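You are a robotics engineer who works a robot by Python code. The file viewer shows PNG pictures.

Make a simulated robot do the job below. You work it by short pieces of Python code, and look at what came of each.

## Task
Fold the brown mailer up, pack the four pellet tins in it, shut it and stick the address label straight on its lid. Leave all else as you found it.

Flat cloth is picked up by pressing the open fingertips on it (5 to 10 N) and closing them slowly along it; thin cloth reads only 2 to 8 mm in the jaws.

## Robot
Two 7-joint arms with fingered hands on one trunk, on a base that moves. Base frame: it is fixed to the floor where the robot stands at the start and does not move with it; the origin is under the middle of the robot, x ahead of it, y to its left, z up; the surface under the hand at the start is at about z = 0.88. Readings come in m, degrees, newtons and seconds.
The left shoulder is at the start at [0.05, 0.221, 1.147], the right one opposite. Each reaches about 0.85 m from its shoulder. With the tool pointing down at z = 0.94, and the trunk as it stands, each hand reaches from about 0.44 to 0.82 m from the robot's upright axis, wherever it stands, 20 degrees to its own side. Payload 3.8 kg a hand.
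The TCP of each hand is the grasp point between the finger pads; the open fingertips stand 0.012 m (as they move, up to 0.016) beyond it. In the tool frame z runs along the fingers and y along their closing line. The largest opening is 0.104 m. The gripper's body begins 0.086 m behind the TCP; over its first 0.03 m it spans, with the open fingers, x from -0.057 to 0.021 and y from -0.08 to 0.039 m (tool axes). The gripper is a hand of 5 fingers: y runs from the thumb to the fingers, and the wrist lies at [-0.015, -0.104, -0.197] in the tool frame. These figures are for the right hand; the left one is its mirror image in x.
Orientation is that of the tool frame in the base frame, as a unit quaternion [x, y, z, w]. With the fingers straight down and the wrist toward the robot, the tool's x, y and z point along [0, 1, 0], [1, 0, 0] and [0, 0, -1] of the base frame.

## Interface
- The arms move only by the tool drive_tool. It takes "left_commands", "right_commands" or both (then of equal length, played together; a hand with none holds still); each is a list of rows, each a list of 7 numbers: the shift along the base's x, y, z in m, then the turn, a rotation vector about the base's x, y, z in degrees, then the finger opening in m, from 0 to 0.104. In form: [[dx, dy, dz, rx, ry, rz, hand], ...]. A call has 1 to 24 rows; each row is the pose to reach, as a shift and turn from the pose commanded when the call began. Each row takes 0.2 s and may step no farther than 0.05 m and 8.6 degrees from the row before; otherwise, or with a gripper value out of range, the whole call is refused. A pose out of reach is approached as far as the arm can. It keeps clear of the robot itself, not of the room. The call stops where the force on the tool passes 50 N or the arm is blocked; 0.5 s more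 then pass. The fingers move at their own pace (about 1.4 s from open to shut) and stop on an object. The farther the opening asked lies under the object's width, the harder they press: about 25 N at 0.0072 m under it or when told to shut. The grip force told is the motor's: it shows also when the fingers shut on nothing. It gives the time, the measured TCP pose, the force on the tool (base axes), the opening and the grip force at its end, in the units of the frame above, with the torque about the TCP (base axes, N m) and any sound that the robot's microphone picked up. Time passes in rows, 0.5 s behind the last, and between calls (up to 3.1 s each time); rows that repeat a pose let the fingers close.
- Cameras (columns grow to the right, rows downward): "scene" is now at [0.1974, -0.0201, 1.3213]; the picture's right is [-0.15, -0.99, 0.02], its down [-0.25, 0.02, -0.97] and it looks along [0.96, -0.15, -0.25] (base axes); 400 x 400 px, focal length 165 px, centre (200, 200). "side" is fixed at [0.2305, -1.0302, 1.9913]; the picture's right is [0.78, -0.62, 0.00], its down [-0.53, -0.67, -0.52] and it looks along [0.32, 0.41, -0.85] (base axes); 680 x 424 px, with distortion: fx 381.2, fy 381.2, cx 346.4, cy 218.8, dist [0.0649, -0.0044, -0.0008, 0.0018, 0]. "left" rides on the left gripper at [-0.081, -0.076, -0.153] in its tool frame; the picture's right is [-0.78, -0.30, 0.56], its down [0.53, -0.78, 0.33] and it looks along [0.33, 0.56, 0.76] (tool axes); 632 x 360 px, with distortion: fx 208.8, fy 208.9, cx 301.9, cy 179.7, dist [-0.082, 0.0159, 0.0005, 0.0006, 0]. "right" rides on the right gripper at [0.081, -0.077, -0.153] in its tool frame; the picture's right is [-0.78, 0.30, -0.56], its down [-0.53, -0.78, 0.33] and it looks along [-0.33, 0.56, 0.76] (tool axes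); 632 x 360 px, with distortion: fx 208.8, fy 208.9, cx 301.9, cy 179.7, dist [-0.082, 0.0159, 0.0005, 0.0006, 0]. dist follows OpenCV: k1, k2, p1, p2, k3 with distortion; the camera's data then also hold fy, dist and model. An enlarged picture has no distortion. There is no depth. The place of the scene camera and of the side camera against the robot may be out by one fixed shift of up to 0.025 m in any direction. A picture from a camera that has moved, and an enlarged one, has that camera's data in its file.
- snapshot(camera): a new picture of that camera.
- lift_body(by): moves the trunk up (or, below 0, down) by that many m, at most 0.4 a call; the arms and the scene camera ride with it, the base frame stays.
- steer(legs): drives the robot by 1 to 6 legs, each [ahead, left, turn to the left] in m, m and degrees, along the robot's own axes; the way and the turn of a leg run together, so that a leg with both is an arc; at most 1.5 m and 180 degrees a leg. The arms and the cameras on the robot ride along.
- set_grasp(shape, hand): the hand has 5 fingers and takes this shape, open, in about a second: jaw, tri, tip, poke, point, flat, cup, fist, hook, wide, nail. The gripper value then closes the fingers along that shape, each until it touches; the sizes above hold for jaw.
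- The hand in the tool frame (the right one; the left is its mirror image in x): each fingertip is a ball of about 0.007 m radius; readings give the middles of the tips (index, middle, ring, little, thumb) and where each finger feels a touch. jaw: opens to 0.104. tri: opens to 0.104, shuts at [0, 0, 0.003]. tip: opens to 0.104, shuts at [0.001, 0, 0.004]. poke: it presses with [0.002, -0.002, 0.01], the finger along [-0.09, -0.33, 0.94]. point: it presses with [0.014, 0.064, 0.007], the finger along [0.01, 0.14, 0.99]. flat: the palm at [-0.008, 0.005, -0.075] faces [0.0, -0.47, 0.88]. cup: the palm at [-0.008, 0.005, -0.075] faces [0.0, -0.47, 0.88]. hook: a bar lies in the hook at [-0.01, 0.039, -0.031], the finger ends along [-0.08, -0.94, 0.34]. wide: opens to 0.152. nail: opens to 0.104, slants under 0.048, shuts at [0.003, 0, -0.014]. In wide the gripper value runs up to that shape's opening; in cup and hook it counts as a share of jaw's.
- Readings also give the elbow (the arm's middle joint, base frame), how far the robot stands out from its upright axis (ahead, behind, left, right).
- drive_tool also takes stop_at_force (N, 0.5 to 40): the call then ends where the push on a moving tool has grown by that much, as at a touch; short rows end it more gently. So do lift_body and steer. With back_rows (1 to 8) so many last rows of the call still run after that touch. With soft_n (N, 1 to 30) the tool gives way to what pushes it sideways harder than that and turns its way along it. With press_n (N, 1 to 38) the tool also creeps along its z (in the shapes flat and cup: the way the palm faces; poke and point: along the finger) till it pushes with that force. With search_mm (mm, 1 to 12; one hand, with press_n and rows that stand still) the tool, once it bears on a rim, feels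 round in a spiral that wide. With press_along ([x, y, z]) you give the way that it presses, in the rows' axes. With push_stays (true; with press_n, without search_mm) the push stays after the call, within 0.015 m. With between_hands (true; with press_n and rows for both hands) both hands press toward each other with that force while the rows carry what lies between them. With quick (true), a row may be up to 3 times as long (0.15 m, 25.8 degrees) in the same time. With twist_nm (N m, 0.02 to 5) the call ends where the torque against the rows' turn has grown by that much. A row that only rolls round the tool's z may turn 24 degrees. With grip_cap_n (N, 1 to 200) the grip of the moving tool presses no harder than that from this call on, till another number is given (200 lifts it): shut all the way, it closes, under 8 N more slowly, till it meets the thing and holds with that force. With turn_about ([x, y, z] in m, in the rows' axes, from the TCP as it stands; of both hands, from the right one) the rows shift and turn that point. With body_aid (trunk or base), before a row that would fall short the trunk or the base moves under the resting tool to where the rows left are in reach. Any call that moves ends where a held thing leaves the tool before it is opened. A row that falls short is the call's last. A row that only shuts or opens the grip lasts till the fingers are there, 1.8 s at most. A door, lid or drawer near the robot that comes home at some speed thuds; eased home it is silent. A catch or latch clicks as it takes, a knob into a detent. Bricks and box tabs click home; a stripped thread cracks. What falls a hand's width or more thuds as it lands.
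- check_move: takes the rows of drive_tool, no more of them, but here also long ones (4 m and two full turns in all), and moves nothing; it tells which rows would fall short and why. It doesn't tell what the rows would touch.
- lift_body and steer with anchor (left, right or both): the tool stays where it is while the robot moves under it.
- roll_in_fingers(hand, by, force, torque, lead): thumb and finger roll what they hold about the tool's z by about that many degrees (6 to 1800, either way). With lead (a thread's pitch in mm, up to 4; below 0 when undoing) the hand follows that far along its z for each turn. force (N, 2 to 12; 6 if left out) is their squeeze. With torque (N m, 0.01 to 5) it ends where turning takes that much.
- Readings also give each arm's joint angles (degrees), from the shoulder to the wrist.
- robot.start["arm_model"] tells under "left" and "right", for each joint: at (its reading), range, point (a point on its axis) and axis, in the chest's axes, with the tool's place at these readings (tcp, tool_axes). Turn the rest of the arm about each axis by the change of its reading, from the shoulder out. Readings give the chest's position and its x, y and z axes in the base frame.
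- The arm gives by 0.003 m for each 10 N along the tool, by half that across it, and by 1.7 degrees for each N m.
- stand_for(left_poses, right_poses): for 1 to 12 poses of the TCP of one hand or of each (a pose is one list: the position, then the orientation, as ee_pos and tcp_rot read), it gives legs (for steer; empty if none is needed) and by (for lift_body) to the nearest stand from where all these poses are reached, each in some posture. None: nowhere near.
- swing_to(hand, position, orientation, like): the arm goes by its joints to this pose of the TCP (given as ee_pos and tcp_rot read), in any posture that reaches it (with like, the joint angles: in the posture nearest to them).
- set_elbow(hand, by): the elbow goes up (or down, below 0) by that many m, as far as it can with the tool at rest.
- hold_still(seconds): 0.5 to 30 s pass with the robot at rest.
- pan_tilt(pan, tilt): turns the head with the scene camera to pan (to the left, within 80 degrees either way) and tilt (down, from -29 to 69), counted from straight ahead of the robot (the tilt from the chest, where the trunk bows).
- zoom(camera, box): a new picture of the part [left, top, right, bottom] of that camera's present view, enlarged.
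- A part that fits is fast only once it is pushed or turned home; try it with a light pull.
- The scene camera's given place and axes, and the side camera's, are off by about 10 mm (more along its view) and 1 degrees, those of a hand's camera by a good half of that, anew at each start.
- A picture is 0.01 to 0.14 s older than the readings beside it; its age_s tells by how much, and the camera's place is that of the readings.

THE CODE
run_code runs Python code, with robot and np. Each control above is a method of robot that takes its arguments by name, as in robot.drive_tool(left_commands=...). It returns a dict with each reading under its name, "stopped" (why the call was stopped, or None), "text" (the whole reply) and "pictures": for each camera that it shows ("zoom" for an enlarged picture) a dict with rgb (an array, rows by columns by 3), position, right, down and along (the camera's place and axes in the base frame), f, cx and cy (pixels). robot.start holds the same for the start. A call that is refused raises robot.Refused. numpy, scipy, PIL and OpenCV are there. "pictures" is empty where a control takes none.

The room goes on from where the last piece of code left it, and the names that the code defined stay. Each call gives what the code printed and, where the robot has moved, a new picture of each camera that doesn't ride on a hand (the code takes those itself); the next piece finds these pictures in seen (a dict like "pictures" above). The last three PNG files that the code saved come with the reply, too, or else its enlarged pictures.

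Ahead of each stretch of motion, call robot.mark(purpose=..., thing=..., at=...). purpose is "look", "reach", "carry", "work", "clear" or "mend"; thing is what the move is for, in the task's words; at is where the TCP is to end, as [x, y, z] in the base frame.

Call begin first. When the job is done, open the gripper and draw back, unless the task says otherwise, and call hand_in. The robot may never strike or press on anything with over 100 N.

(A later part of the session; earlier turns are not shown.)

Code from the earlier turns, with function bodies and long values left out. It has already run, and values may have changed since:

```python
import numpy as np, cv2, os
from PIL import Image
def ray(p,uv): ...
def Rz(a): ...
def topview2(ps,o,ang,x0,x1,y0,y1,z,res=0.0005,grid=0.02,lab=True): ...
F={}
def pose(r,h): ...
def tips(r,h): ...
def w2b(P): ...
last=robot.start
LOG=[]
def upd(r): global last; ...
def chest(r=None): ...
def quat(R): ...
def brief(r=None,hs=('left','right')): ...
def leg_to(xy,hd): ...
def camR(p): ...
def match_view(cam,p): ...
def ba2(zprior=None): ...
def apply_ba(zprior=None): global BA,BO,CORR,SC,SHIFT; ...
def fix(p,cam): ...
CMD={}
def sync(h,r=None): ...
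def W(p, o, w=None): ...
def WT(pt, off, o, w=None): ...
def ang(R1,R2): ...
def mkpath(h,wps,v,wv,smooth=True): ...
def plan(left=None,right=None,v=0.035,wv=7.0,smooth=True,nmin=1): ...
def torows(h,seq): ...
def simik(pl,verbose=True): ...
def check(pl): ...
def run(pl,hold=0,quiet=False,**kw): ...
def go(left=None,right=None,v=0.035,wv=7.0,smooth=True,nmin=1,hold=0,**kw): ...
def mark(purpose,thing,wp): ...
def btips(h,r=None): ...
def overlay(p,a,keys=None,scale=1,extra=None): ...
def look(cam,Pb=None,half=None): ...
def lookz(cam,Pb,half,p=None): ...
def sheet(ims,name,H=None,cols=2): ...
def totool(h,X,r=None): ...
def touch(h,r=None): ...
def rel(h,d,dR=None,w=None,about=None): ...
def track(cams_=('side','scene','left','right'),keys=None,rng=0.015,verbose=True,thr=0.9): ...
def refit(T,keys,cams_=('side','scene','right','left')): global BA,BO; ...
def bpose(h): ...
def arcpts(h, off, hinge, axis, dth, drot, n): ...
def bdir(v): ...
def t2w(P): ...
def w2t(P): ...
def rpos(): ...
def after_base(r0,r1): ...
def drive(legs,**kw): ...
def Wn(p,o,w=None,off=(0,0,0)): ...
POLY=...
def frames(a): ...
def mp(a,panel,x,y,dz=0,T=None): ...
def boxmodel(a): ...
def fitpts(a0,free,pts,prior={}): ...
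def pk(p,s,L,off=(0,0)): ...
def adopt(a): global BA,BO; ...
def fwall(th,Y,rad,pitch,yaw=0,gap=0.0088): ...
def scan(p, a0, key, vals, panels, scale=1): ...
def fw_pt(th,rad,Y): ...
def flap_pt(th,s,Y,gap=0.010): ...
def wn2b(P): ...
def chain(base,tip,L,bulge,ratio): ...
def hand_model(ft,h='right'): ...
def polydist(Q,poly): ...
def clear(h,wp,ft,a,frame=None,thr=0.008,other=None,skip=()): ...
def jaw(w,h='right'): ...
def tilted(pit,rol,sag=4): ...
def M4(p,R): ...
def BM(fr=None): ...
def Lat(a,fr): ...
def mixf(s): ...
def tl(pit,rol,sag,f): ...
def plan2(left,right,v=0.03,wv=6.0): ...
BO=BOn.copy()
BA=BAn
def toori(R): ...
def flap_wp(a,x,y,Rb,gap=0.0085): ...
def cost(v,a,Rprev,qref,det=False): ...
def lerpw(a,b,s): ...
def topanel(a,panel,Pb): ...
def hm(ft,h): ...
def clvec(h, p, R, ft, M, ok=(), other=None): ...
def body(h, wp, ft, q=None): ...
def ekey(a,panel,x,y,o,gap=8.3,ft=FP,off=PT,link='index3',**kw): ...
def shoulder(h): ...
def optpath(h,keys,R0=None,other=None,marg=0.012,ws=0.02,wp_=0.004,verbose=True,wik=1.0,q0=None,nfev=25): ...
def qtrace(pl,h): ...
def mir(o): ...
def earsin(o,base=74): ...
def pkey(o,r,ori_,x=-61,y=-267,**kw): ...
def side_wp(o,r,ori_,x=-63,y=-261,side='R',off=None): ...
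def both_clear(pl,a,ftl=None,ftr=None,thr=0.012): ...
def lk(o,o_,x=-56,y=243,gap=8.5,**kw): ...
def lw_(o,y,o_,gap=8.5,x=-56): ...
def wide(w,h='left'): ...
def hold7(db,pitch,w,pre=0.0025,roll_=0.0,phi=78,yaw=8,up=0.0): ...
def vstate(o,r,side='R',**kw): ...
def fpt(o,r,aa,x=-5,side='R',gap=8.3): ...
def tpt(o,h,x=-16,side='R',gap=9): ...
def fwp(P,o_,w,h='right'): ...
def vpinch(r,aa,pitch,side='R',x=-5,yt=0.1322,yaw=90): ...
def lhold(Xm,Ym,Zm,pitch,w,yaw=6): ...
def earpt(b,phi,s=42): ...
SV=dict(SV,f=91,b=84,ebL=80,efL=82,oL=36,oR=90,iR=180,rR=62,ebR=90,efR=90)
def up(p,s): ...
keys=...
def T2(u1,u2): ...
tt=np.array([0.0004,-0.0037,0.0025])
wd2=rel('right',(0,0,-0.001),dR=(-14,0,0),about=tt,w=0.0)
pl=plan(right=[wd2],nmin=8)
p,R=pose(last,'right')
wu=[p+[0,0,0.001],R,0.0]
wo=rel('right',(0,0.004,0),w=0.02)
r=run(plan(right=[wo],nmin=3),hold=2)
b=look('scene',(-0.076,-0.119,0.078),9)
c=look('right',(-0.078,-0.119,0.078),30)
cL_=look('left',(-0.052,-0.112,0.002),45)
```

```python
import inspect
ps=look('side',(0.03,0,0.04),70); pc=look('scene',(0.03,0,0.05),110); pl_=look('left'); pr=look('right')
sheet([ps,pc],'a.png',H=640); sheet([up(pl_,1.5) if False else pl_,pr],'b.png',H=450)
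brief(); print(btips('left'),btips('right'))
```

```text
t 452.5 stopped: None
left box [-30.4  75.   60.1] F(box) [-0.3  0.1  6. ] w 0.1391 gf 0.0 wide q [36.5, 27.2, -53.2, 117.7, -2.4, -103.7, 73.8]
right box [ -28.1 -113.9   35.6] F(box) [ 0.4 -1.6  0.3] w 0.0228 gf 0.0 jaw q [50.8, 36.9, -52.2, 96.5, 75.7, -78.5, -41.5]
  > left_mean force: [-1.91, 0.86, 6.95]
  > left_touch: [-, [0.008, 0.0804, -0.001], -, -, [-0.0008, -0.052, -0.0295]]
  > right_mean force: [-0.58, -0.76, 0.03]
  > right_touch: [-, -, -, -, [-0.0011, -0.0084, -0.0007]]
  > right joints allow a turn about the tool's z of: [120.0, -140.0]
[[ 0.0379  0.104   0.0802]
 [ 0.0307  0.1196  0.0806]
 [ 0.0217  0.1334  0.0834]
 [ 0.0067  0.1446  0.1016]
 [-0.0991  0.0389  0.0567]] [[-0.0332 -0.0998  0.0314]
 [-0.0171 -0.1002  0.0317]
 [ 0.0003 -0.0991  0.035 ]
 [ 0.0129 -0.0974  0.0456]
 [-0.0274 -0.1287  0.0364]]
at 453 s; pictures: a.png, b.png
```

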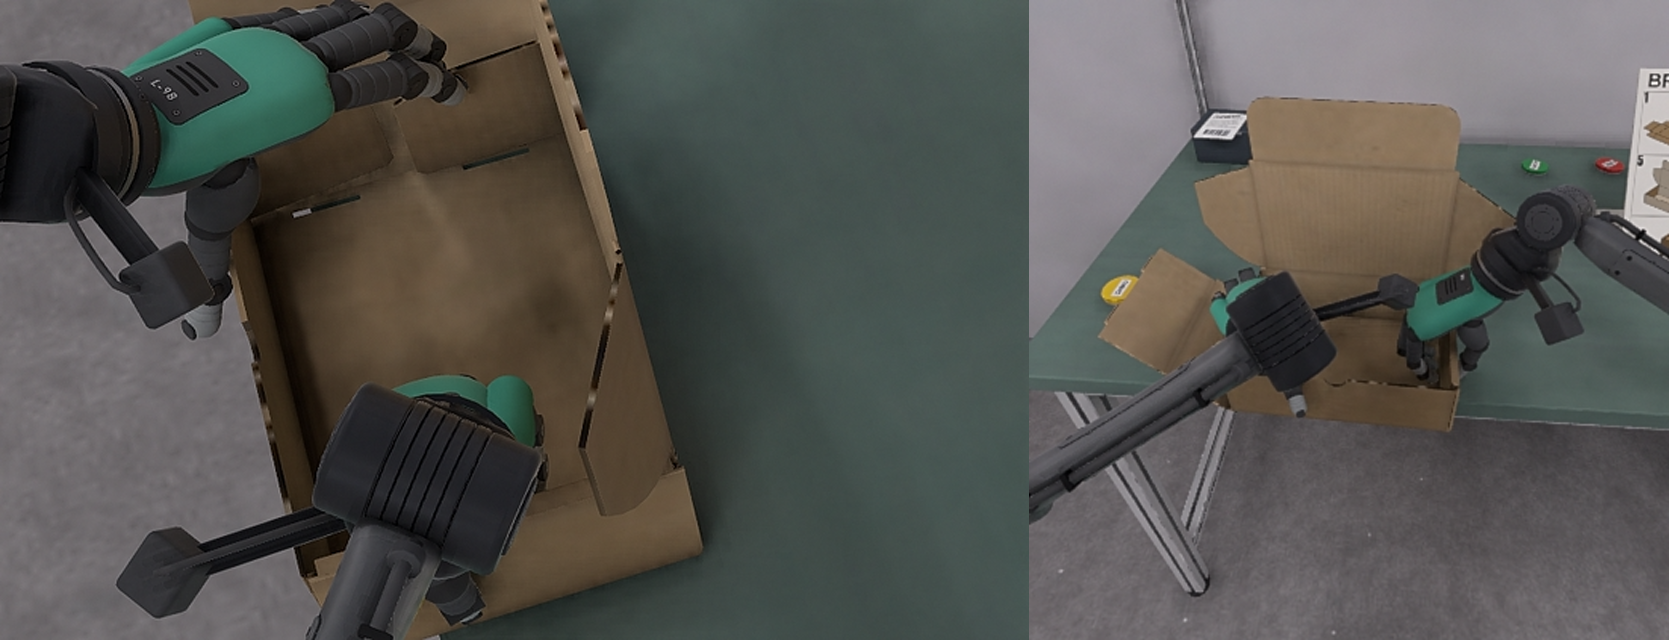

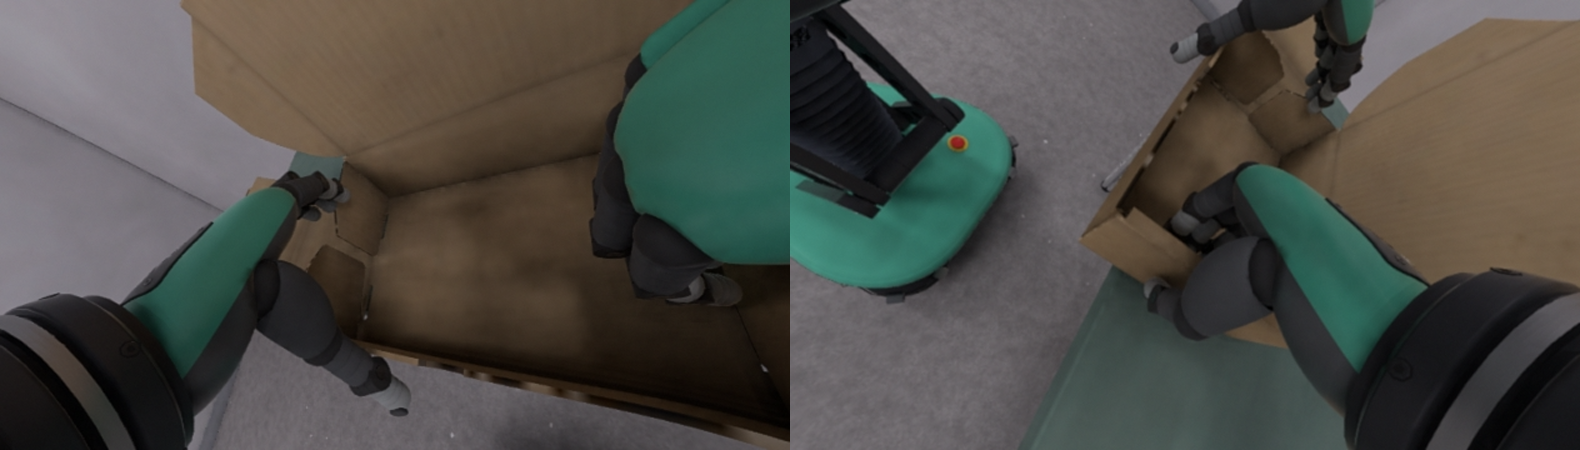

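```python
print(len(LOG), type(LOG[-1]))
import re
for i,r in enumerate(LOG):
    t=r['text'] if isinstance(r,dict) else str(r)
    for l in t.split('\n'):
        if re.search('click|sound|heard|thud|microph',l): print(i,l[:200])
print(list(last.keys()))
z1=look('left',(-0.04,-0.115,0.005),45); z2=look('left',(0.04,-0.115,0.005),45); z3=look('scene',(-0.03,-0.117,0.06),35)
z4=look('right',(-0.07,-0.117,0.07),60)
sheet([up(z1,1),up(z2,1),up(z3,1),up(z4,1)],'a.png',H=480)
```

```text
110 <class 'dict'>
['stopped', 'text', 't', 'left_ee_pos', 'left_tcp_rot', 'left_wrist_force', 'left_mean force', 'left_torque', 'left_gripper_width', 'left_gripper_force', 'left_shape', 'left_fingertips', 'left_touch', 'left_joint angles', 'left_elbow', 'right_ee_pos', 'right_tcp_rot', 'right_wrist_force', 'right_mean force', 'right_torque', 'right_gripper_width', 'right_gripper_force', 'right_shape', 'right_fingertips', 'right_touch', 'right_joint angles', 'right_elbow', "right joints allow a turn about the tool's z of", 'trunk travel left (down, up)', 'robot x, y, heading', 'stands out', 'chest position', 'chest axes', 'head pan, tilt', 'pictures']
at 453 s; pictures: a.png
```

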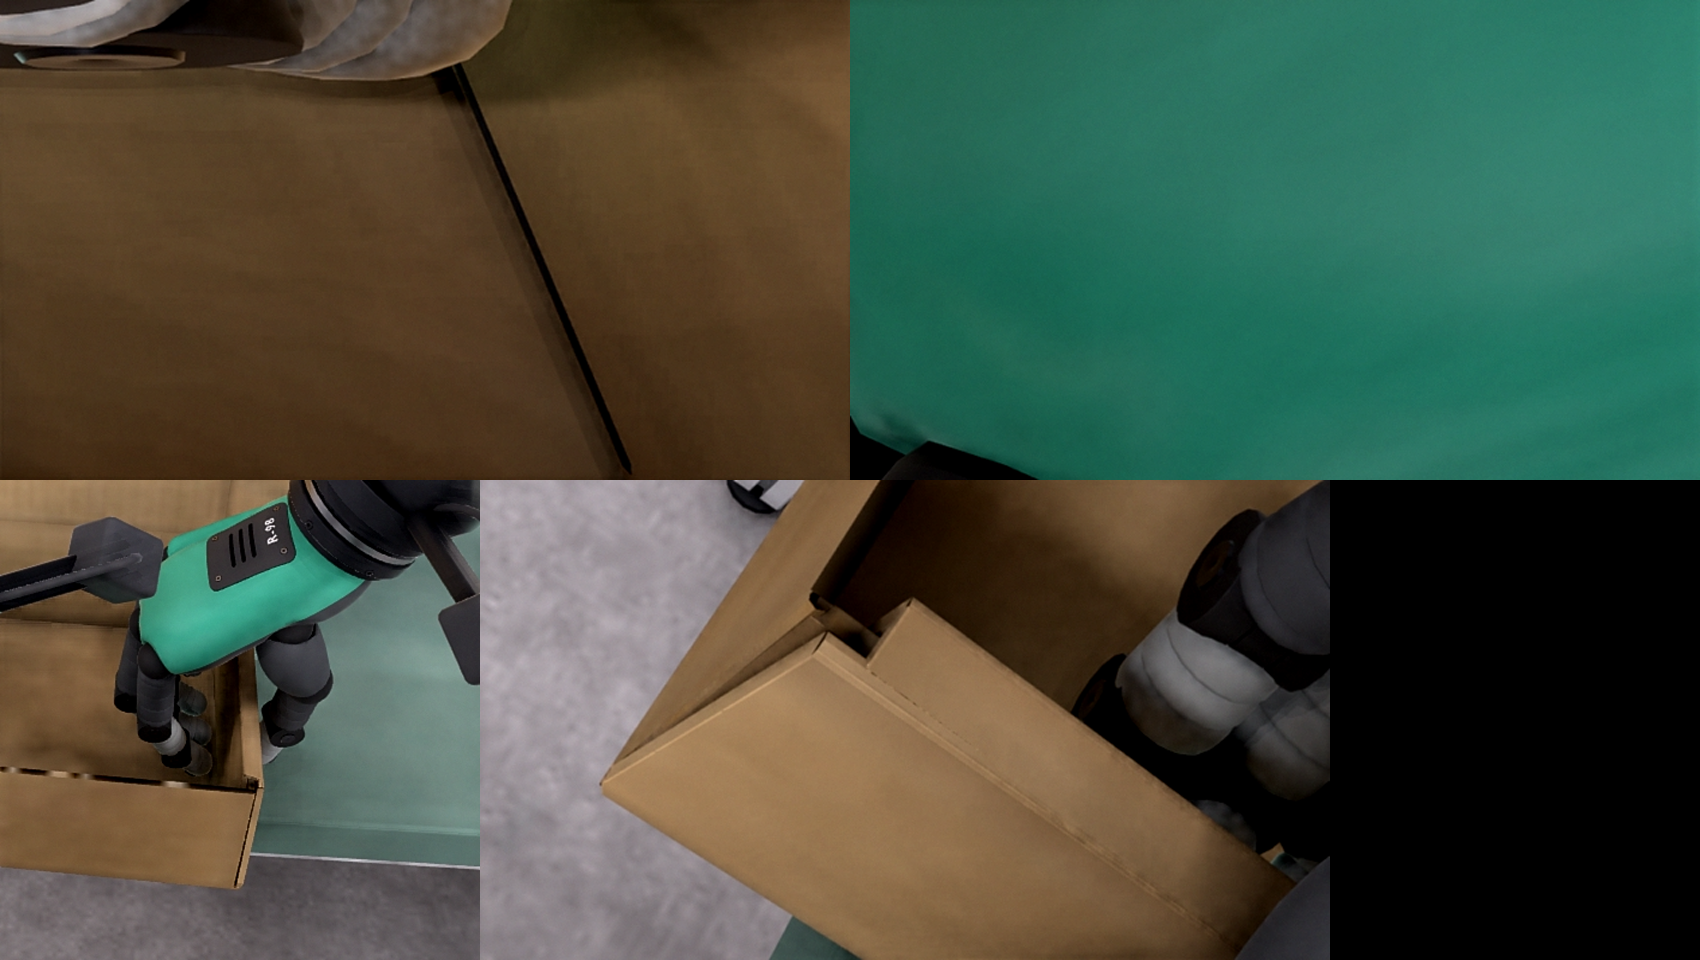

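```python
print(F); print(touch('right'),touch('left'))
a=dict(SV,rR=77,b=90,f=90)
ps=look('side',(0.0,0,0.04),60); pc=look('scene',(0.0,0,0.05),70)
sheet([overlay(ps,a,scale=1.5),overlay(pc,a,scale=1.6)],'a.png',H=760)
```

```text
{'slot1L': (41, 115), 'slot1R': (41, -115), 'slot2L': (-41, 115), 'slot2R': (-41, -115), 'iwAL': (73, 279.5), 'iwAR': (73, -279.5), 'iwBL': (-72, 279.5), 'iwBR': (-72, -279.5), 'earFL': (-137, 192), 'earFR': (-137, -192), 'earBL': (138, 192), 'earBR': (138, -192), 'earFbL': (-80, 192), 'earFbR': (-80, -192), 'earBbL': (80, 192), 'earBbR': (80, -192), 'dustL': (278, 178), 'dustR': (278, -178), 'dust0L': (157, 114), 'dust0R': (157, -114), 'lidcL': (308, 110), 'lidcR': (308, -110), 'tuckL': (372, 98), 'tuckR': (372, -98), 'notch': (-148, 0)}
[None, None, None, None, [-27.0, -122.1, 37.6]] [None, [35.8, 119.1, 74.0], None, None, [-79.7, 48.2, 80.9]]
at 453 s; pictures: a.png
```

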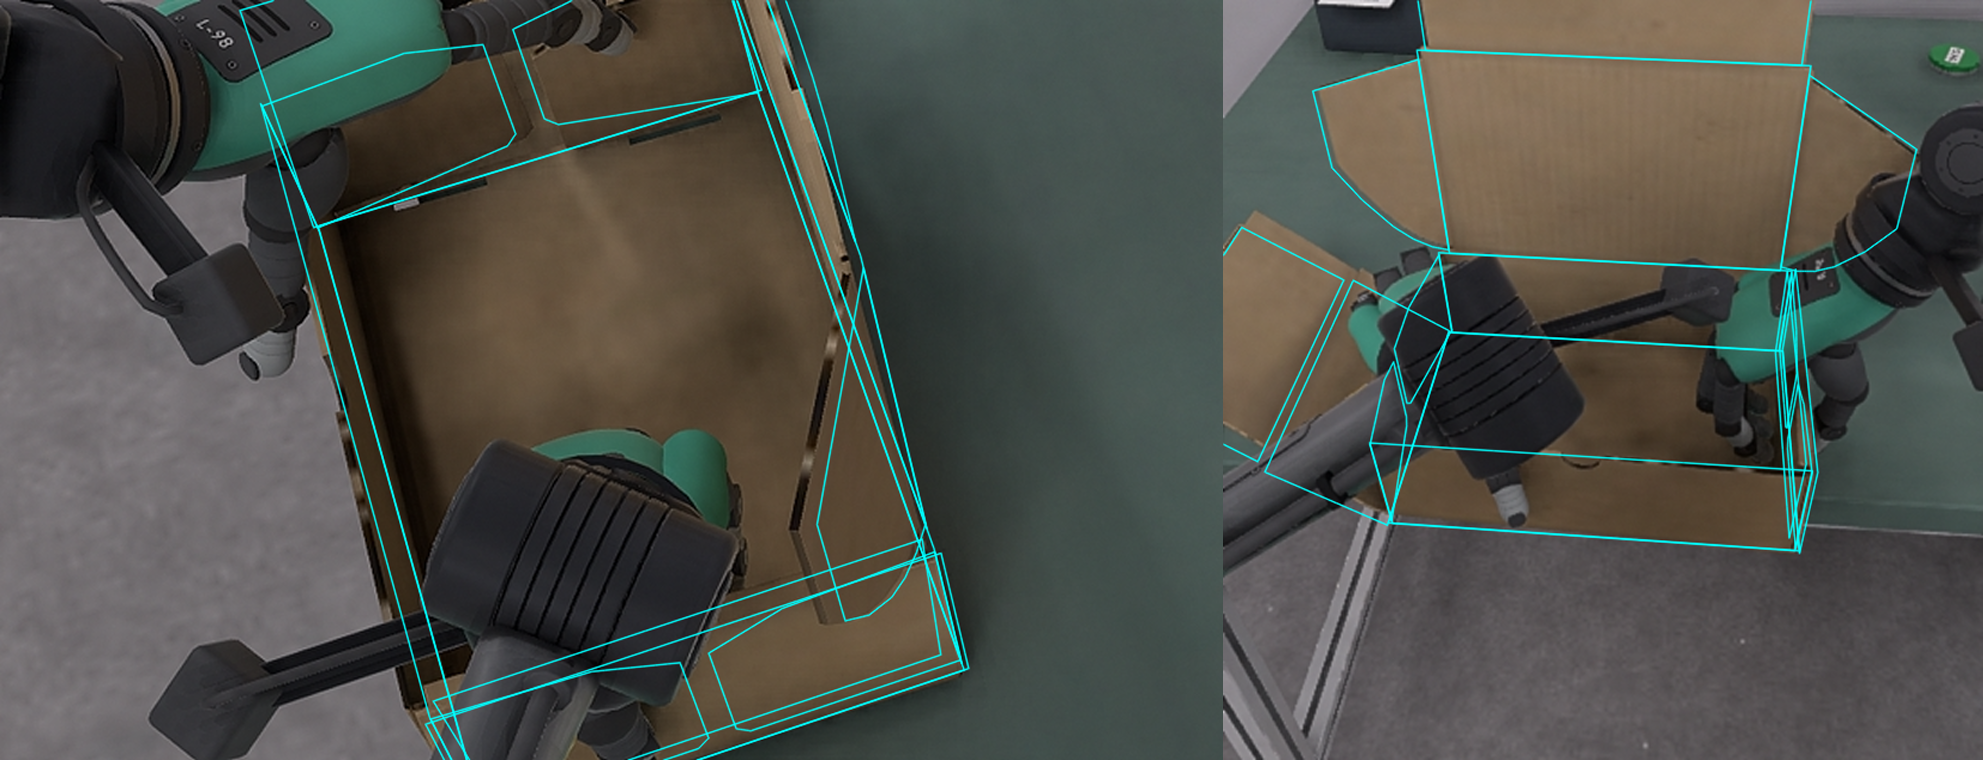

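```python
ps=look('side',(-0.02,-0.03,0.04),68); pc=look('scene',(-0.04,-0.11,0.05),34); prr=look('right',(-0.04,-0.117,0.05),90)
Image.fromarray(up(ps,2.4)).save('a.png'); Image.fromarray(up(pc,2.4)).save('b.png'); Image.fromarray(up(prr,2.4)).save('c.png')
print(ps['rgb'].shape,pc['rgb'].shape,prr['rgb'].shape); print(POLY)
```

```text
(423, 680, 3) (400, 400, 3) (357, 632, 3)
{'base': [(-78, -121), (78, -121), (78, 121), (-78, 121)], 'f': [(-78, -118.5), (-154.5, -118.5), (-154.5, 118.5), (-78, 118.5)], 'b': [(78, -118.5), (155, -118.5), (155, 118.5), (78, 118.5)], 'l': [(155, -111), (308, -111), (308, 111), (155, 111)], 't': [(308, -106), (362, -106), (375, -99), (380, -86), (380, 86), (375, 99), (362, 106), (308, 106)], 'efL': [(-80.5, 118.5), (-80.5, 188), (-85, 192), (-137.5, 192), (-149.5, 167), (-153, 118.5)], 'ebL': [(80.5, 118.5), (80.5, 188), (85, 192), (137.5, 192), (149.5, 167), (153, 118.5)], 'dL': [(158, 111), (160, 122), (166, 134), (176, 146), (197, 163), (222, 178), (278, 178), (302, 111)], 'oL': [(-79.5, 121), (-79.5, 198.5), (79.5, 198.5), (79.5, 121)], 'iL': [(-75.5, 204.5), (-72.5, 279.5), (72.5, 279.5), (75.5, 204.5)], 'efR': [(-80.5, -118.5), (-80.5, -188), (-85, -192), (-137.5, -192), (-149.5, -167), (-153, -118.5)], 'ebR': [(80.5, -118.5), (80.5, -188), (85, -192), (137.5, -192), (149.5, -167), (153, -118.5)], 'dR': [(158, -111), (160, -122), (166, -134), (176, -146), (197, -163), (222, -178), (278, -178), (302, -111)], 'oR': [(-79.5, -121), (-79.5, -198.5), (79.5, -198.5), (79.5, -121)], 'iR': [(-75.5, -204.5), (-72.5, -279.5), (72.5, -279.5), (75.5, -204.5)]}
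at 453 s; pictures: a.png, b.png, c.png
```

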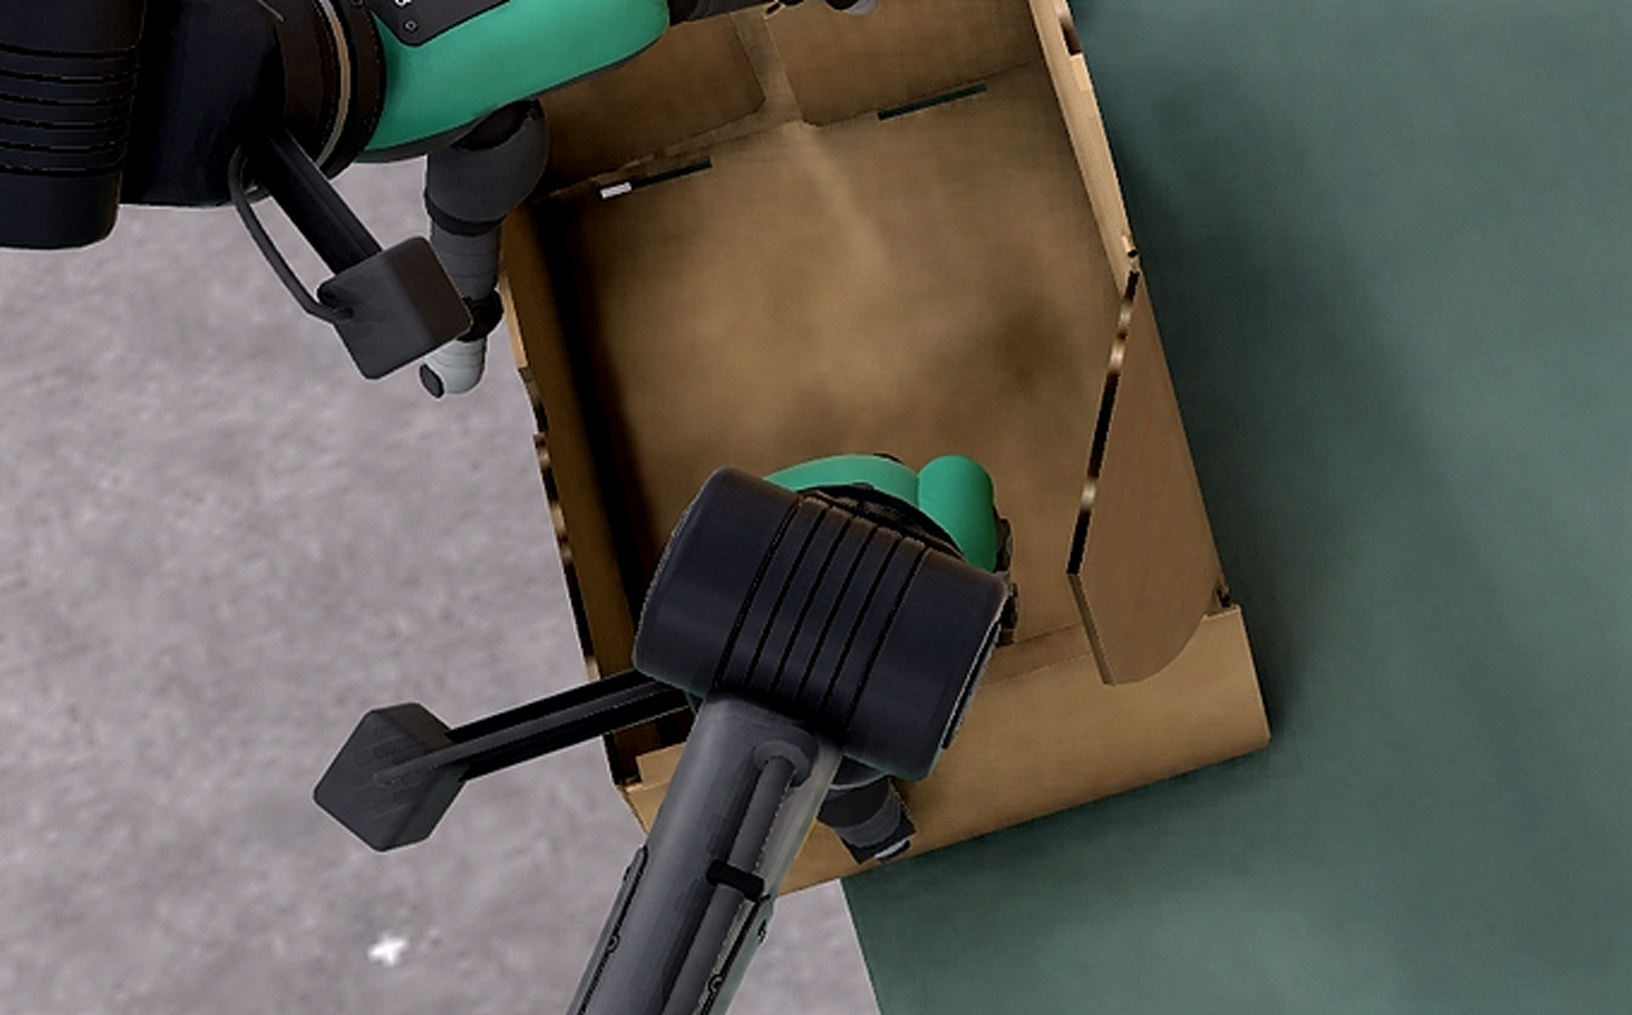

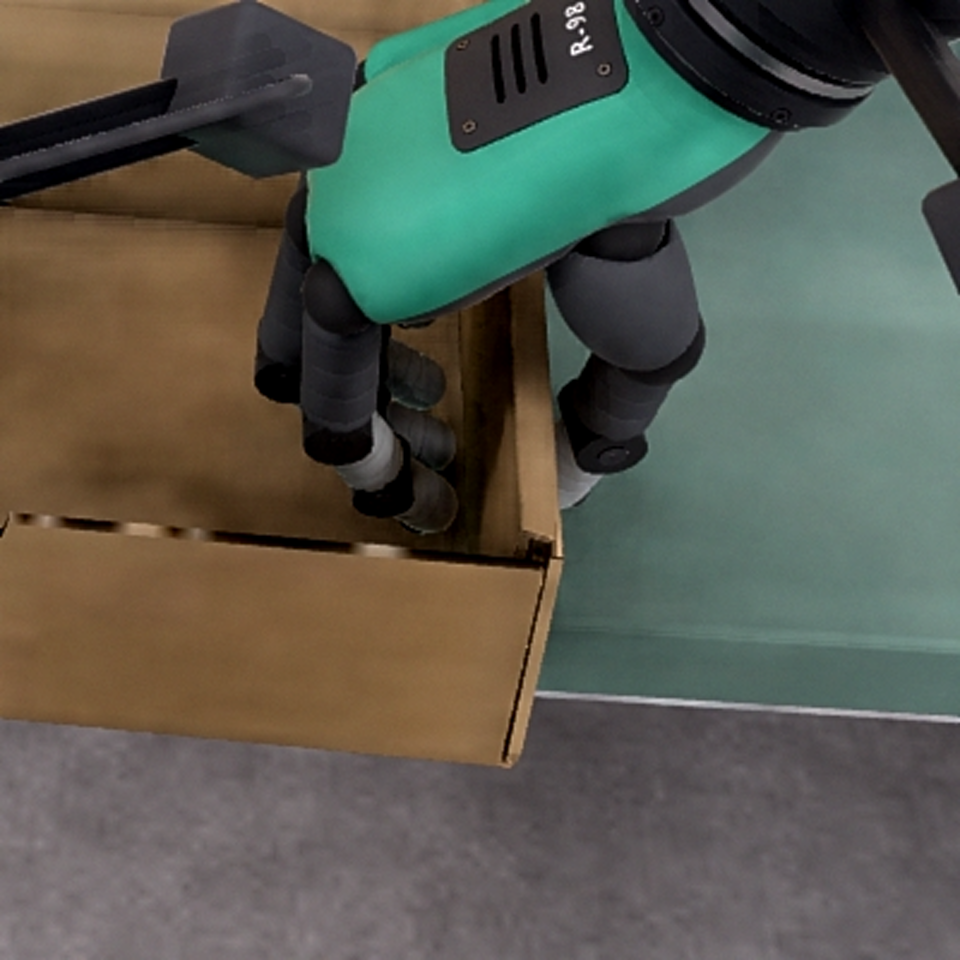

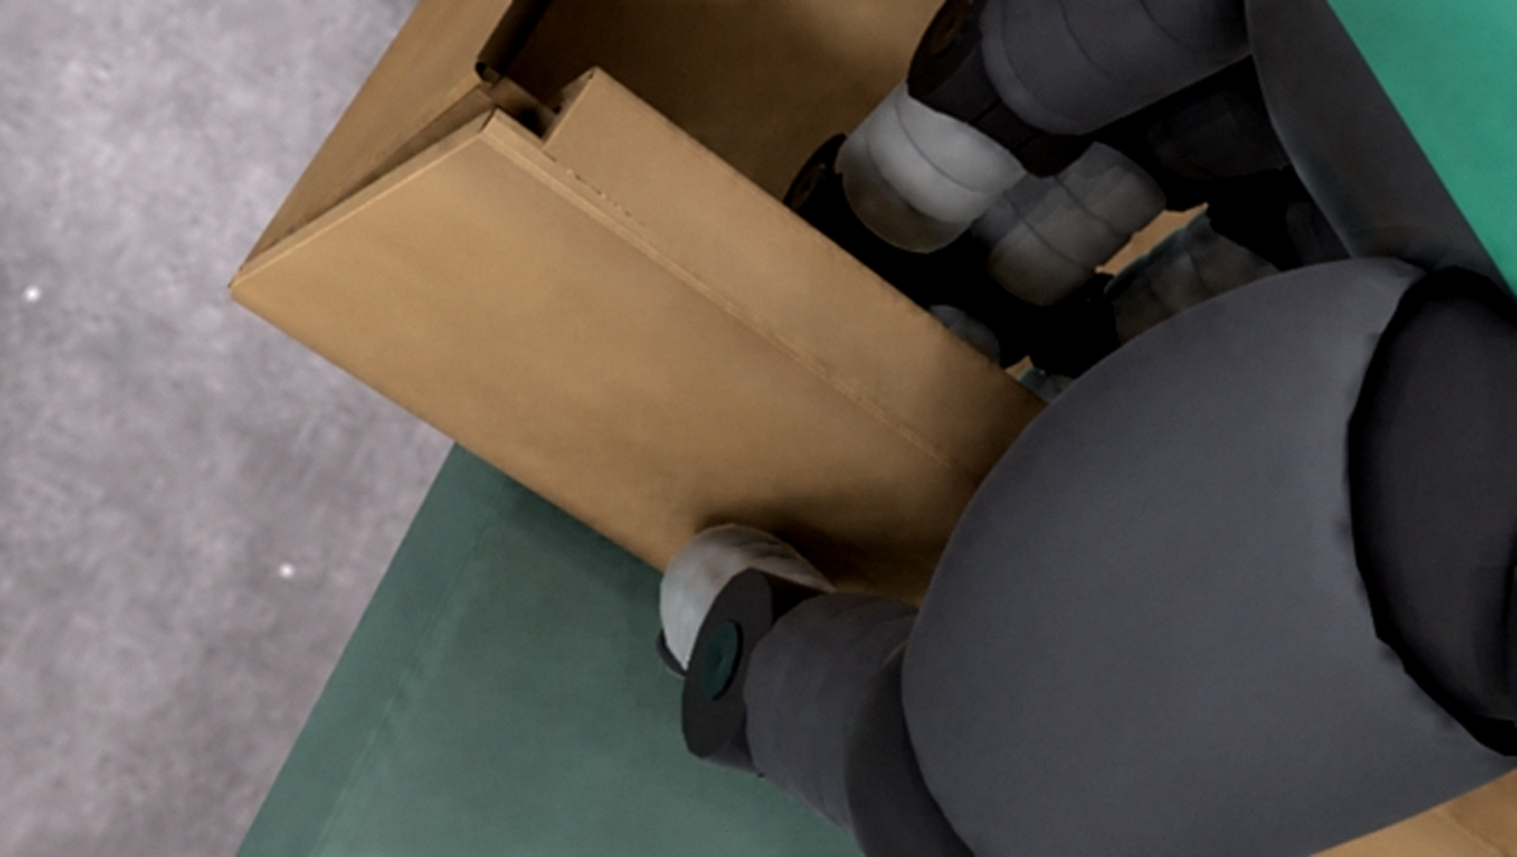

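```python
P1=pk(ps,2.4,[(1269,740,'base',79.5,-122),(1240,606,'oR',79.5,-198.5),(625,790,'oR',-79.5,-198.5),(932,102,'base',41,115.2),(656,178,'base',-41,115.2),(1135,258,'l',308,-108)])
P2=pk(pc,2.4,[(512,764,'base',-79.5,-121.5),(557,558,'oR',-79.5,-198.5)])
P3=pk(prr,2.4,[(234,288,'base',-79.5,-121.5),(488,122,'oR',-79.5,-198.5)])
a=fitpts(dict(SV,rR=77,b=90,f=90),['x','y','yaw','oR','b'],P1+P2+P3)
a2=fitpts(dict(SV,rR=77,b=90,f=90),['x','y','yaw','oR','b'],P1)
a3=fitpts(dict(SV,rR=77,b=90,f=90,yaw=a['yaw']),['x','y','oR'],P3)
a4=fitpts(dict(SV,rR=77,b=90,f=90,yaw=a['yaw']),['x','y','oR'],P2)
```

```text
{'x': 2.0, 'y': 1.4, 'yaw': -1.7, 'oR': 89.8, 'b': 90.7} err [2.  0.4 1.4 0.4 0.9 2.4 1.8 1.  0.8 0.6]
{'x': 1.7, 'y': 1.9, 'yaw': -1.9, 'oR': 89.9, 'b': 90.5} err [1.5 0.6 0.2 0.2 0.5 2.5]
{'x': 2.2, 'y': 1.5, 'oR': 89.4} err [0.5 0.6]
{'x': 3.6, 'y': 0.7, 'oR': 89.8} err [0.4 0.4]
at 453 s; pictures: none, as the robot has not moved
```

```python
SV=adopt(a); SV.update(oR=90,rR=77,b=90,f=90)
p0,R0=bpose('right'); print(np.round(p0*1000,1),toori(R0))
print(np.round(btips('right')*1000,1)); ftn=(tips(last,'right')-pose(last,'right')[0])@pose(last,'right')[1]; print(np.round(ftn,4))
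oP=(90,-9,0); mid=(ftn[0]+ftn[1])/2
k1=WT((-0.022,-0.1025,0.070),mid,oP,0.022); k2=WT((-0.014,-0.108,0.094),mid,oP,0.022); k3=WT((-0.008,-0.1165,0.095),mid,oP,0.022); k4=WT((-0.008,-0.1165,0.074),mid,oP,0.022)
Lw=[*pose(last,'left'),0]; ftl=(tips(last,'left')-Lw[0])@Lw[1]
for k in (k1,k2,k3): print(clear('right',k,ftn,SV,other=('left',Lw,ftl)))
pl=plan(right=[k1,k2,k3],v=0.022); qtrace(pl,'right');
```

```text
[ -24.5 -116.8   36. ] [91.8 -8.3 -1. ]
[[ -32.3 -102.2   31.4]
 [ -16.2 -102.1   31.7]
 [   1.2 -100.5   35. ]
 [  13.7  -98.4   45.6]
 [ -25.6 -130.9   36.4]]
[[ 0.0052  0.0146  0.0021]
 [-0.0109  0.0142  0.0021]
 [-0.0284  0.0148 -0.0009]
 [-0.0412  0.015  -0.0114]
 [-0.0007 -0.0147  0.0014]]
{'thumb3-efR': 3, 'thumb3-oR': -1, 'ring3-iR': 7, 'middle3-iR': 6, 'thumb3-iR': 5, 'index3-iR': 6}
{'middle3-iR': 7, 'index3-iR': 7}
{'middle3-iR': 6, 'index3-iR': 6}
right 4 rows worst 0.0 qmin [ 53  37 -51  96  77 -86 -39] qmax [ 57  37 -49  98  80 -81 -37] end [ 57  37 -49  96  80 -86 -39] maxstep 2.0
at 453 s; pictures: none, as the robot has not moved
```

```python
k0=WT((-0.024,-0.1048,0.040),mid,oP,0.02);k1=WT((-0.021,-0.1052,0.075),mid,oP,0.02); k2=WT((-0.014,-0.108,0.094),mid,oP,0.02); k3=WT((-0.008,-0.1165,0.095),mid,oP,0.02); k4=WT((-0.008,-0.1165,0.073),mid,oP,0.02)
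mark('reach','top of the right side wall of the mailer',k3)
r=run(plan(right=[k0,k1,k2,k3],v=0.022))
print(np.round(btips('right')*1000,1))
z1=look('left',(0,-0.115,0.005),70); z2=look('right',(-0.01,-0.117,0.08),70); z3=look('side',(0,-0.117,0.06),40)
sheet([up(z1,1),up(z2,1),up(z3,1)],'a.png',H=480)
```

```text
t 453.9 stopped: None
right box [ -12.2 -128.5   99.1] F(box) [ 0.2 -0.2  0.3] w 0.0183 gf 0.1 jaw q [56.9, 37.0, -48.8, 96.1, 80.0, -86.1, -38.5]
  > left_touch: [-, [0.0091, 0.08, -0.0006], -, -, -]
  > right joints allow a turn about the tool's z of: [110.0, -140.0]
[[ -17.7 -113.8   92.8]
 [  -0.7 -113.1   92.9]
 [  15.9 -111.1   96.6]
 [  29.3 -105.9  108.1]
 [ -10.2 -146.    99.3]]
at 454 s; pictures: scene, side, a.png
```

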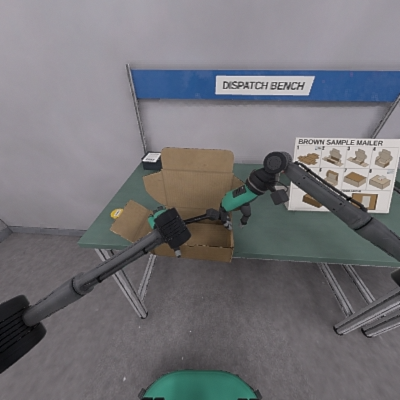

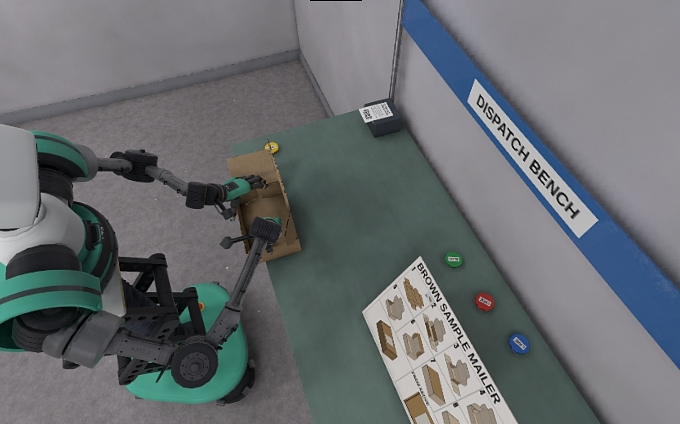

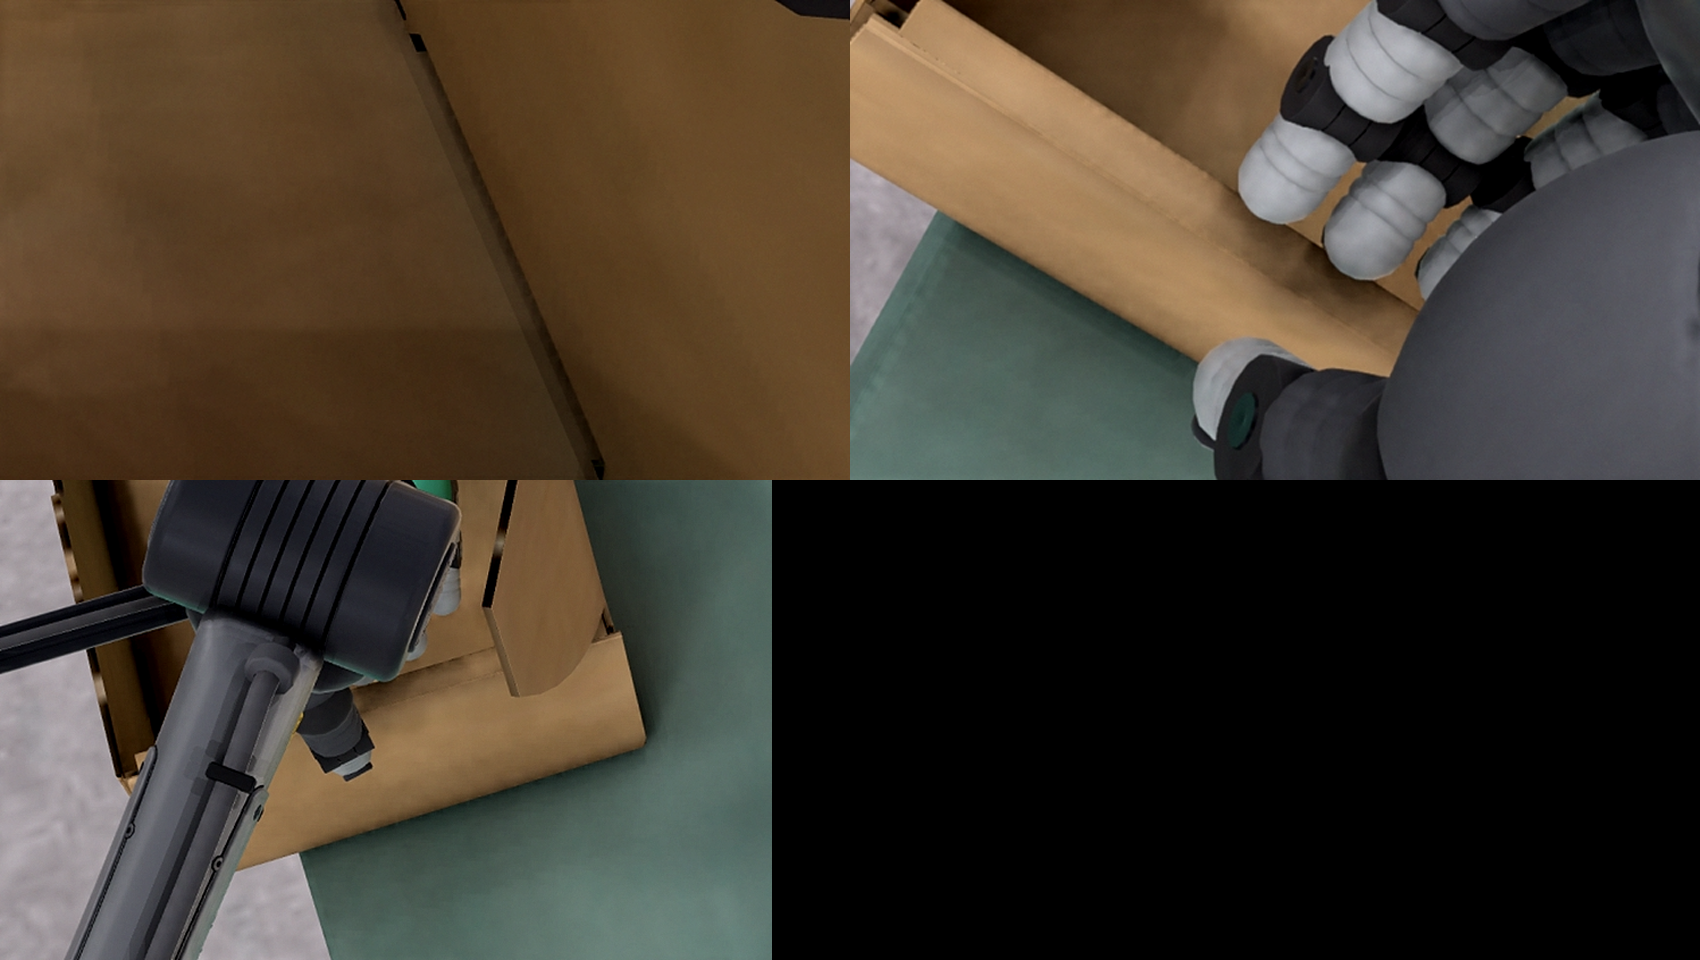

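```python
zpre=z1
k4=rel('right',(0,-0.0035,-0.003)); k5=rel('right',(0,-0.0038,-0.020))
mark('work','press the right side wall of the mailer down so its tabs click in',k5)
r=run(plan(right=[k4,k5],v=0.004),stop_at_force=27)
print(np.round(btips('right')*1000,1),touch('right'))
z1=look('left',(0,-0.115,0.005),70); z2=look('right',(-0.01,-0.117,0.08),70)
sheet([up(zpre,1),up(z1,1),up(z2,1)],'a.png',H=480)
```

```text
resync right [-1.8  5.5 13.8] 1.4
t 455.6 stopped: None
right box [ -12.7 -128.7   93.1] F(box) [ 1.1  2.7 26. ] w 0.0205 gf 0.0 jaw q [55.5, 37.5, -48.4, 96.1, 79.9, -84.3, -39.8]
  > left_touch: [-, [0.0071, 0.0809, -0.0019], -, -, -]
  > right_touch: [[0.0075, 0.0125, 0.0107], [-0.0068, 0.0116, 0.0105], -, -, -]
  > right joints allow a turn about the tool's z of: [110.0, -140.0]
  > heard: click, click
[[ -18.6 -115.4   88.9]
 [  -2.6 -115.6   90. ]
 [  15.5 -111.4   91.2]
 [  28.8 -106.4  102.9]
 [ -12.3 -147.1   92.7]] [[-20.1, -117.8, 80.8], [-5.8, -118.6, 81.3], None, None, None]
at 456 s; pictures: scene, side, a.png
```

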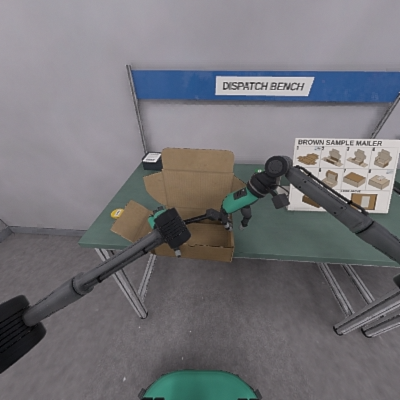

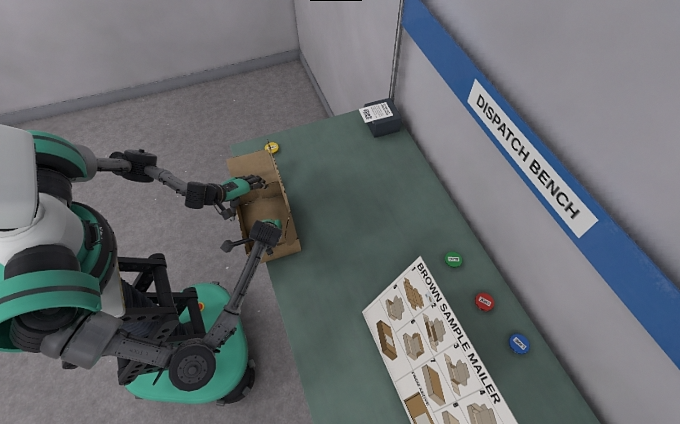

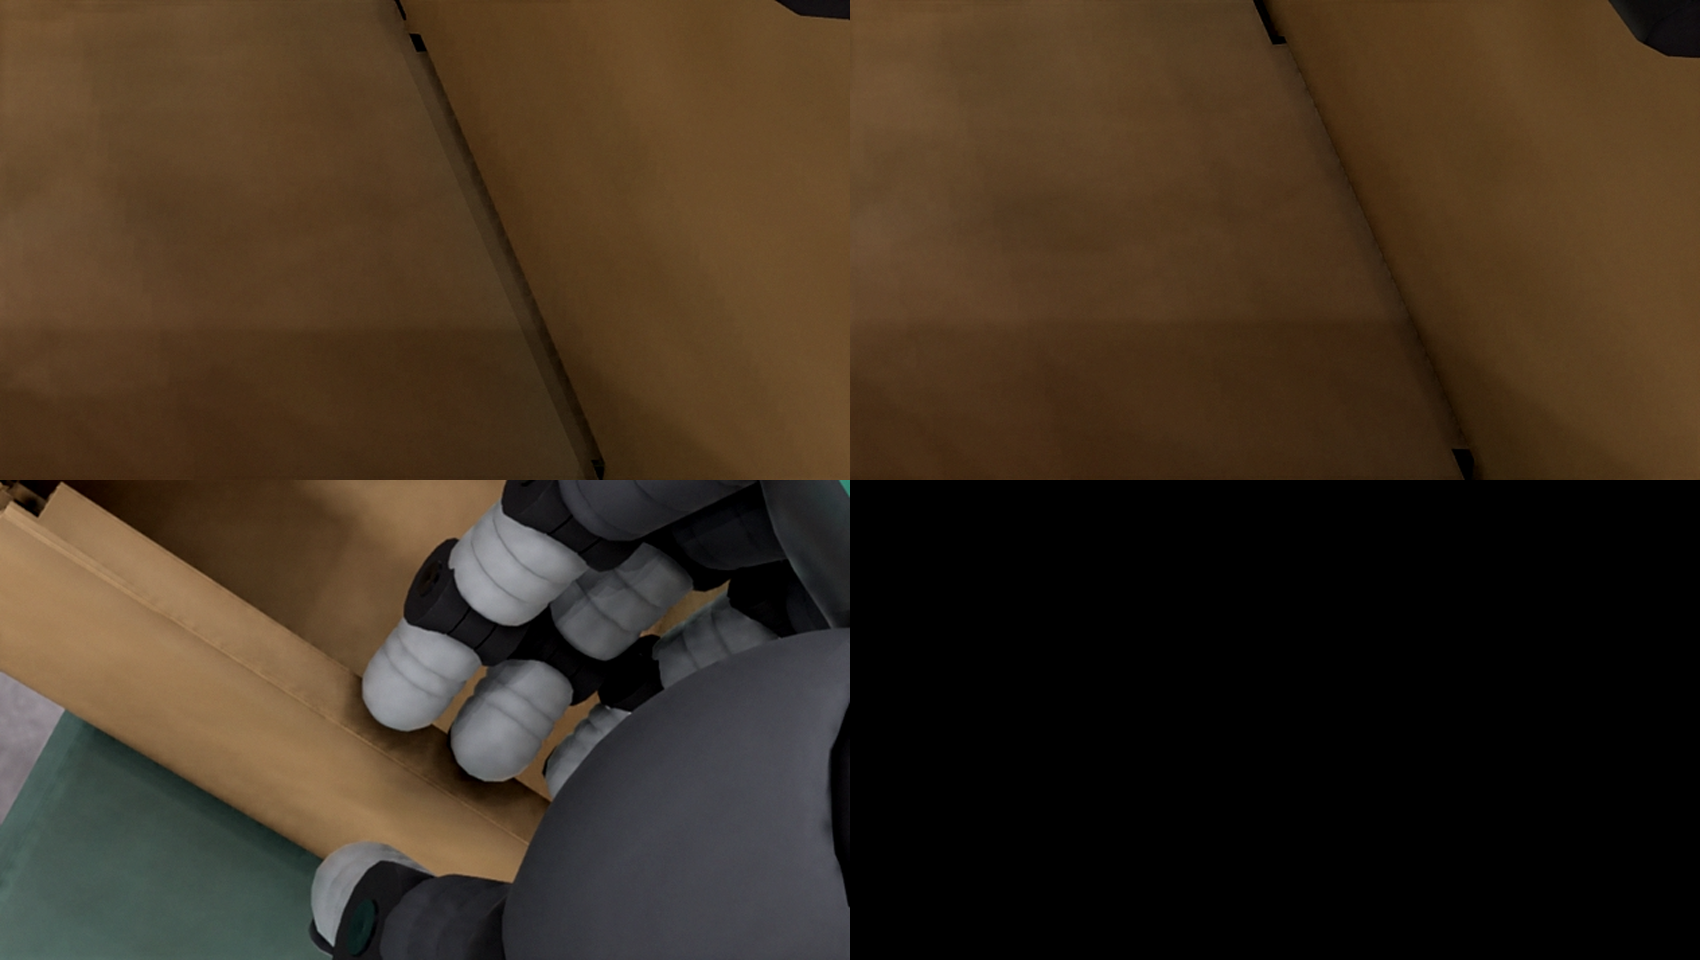

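```python
CMD['right']=[k5[0],k5[1],0.02]
print([j['range'] for j in robot.start['arm_model']['left']['joints']] if 'joints' in robot.start['arm_model']['left'] else robot.start['arm_model']['left'])
print(shoulder('left'))
SV.update(rR=90)
ps=look('side',(0.0,0.16,0.05),45); pc=look('scene',(0.0,0.17,0.06),50); pl_=look('left')
print(scan(ps,SV,'oL',np.arange(25,60,1.),['iL']),scan(pc,SV,'oL',np.arange(25,60,1.),['iL']))
sheet([overlay(ps,SV,scale=1.5),overlay(pc,SV,scale=1.6)],'a.png',H=640)
```

```text
{'at': [89.73, 41.21, -46.37, 112.49, 62.2, -109.84, 53.4], 'range': [[-66.0, 170.0], [-23.0, 147.0], [-147.0, 147.0], [2.0, 144.0], [-164.0, 164.0], [-115.0, 115.0], [-172.0, 172.0]], 'point': [[0.0397, 0.1521, 0.0002], [0.0397, 0.2211, 0.0002], [0.1056, 0.2789, -0.0001], [0.2736, 0.3974, 0.0196], [0.3159, 0.33, 0.0941], [0.3506, 0.1616, 0.2362], [0.3895, 0.1616, 0.1973]], 'axis': [[0.0, -1.0, 0.0], [0.0044, 0.0, 1.0], [-0.7523, -0.6588, 0.0033], [0.4514, -0.5191, -0.7258], [-0.1556, 0.7551, -0.6369], [-0.5667, -0.5963, -0.5686], [-0.7083, 0.0, 0.7059]], 'slides': [False, False, False, False, False, False, False], 'tcp': [0.4818, 0.1466, 0.0556], 'tool_axes': [[-0.0001, 1.0, -0.0001], [0.99, 0.0001, 0.1409], [0.1409, -0.0001, -0.99]], 'ax': array([[ 0.    , -1.    ,  0.    ],
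       [ 0.0044,  0.    ,  1.    ],
       [-0.7523, -0.6588,  0.0033],
       [ 0.4514, -0.5191, -0.7258],
       [-0.1556,  0.7551, -0.6369],
       [-0.5667, -0.5963, -0.5686],
       [-0.7083,  0.    ,  0.7059]]), 'pt': array([[ 0.0397,  0.1521,  0.0002],
       [ 0.0397,  0.2211,  0.0002],
       [ 0.1056,  0.2789, -0.0001],
       [ 0.2736,  0.3974,  0.0196],
       [ 0.3159,  0.33  ,  0.0941],
       [ 0.3506,  0.1616,  0.2362],
       [ 0.3895,  0.1616,  0.1973]]), 'q0': array([  89.73,   41.21,  -46.37,  112.49,   62.2 , -109.84,   53.4 ]), 'rg': array([[ -66.,  170.],
       [ -23.,  147.],
       [-147.,  147.],
       [   2.,  144.],
       [-164.,  164.],
       [-115.,  115.],
       [-172.,  172.]]), 'R0': array([[-0.0001,  0.99  ,  0.1409],
       [ 1.    ,  0.0001, -0.0001],
       [-0.0001,  0.1409, -0.99  ]])}
(array([-0.492 ,  0.153 ,  0.3538]), array([ 0.015 , -0.1044, -0.1973]), array([-0.    , -0.6018, -0.7987]))
[(41.0, 2.26), (40.0, 2.26), (39.0, 2.23)] [(39.0, 2.96), (40.0, 2.95), (41.0, 2.58)]
at 456 s; pictures: a.png
```

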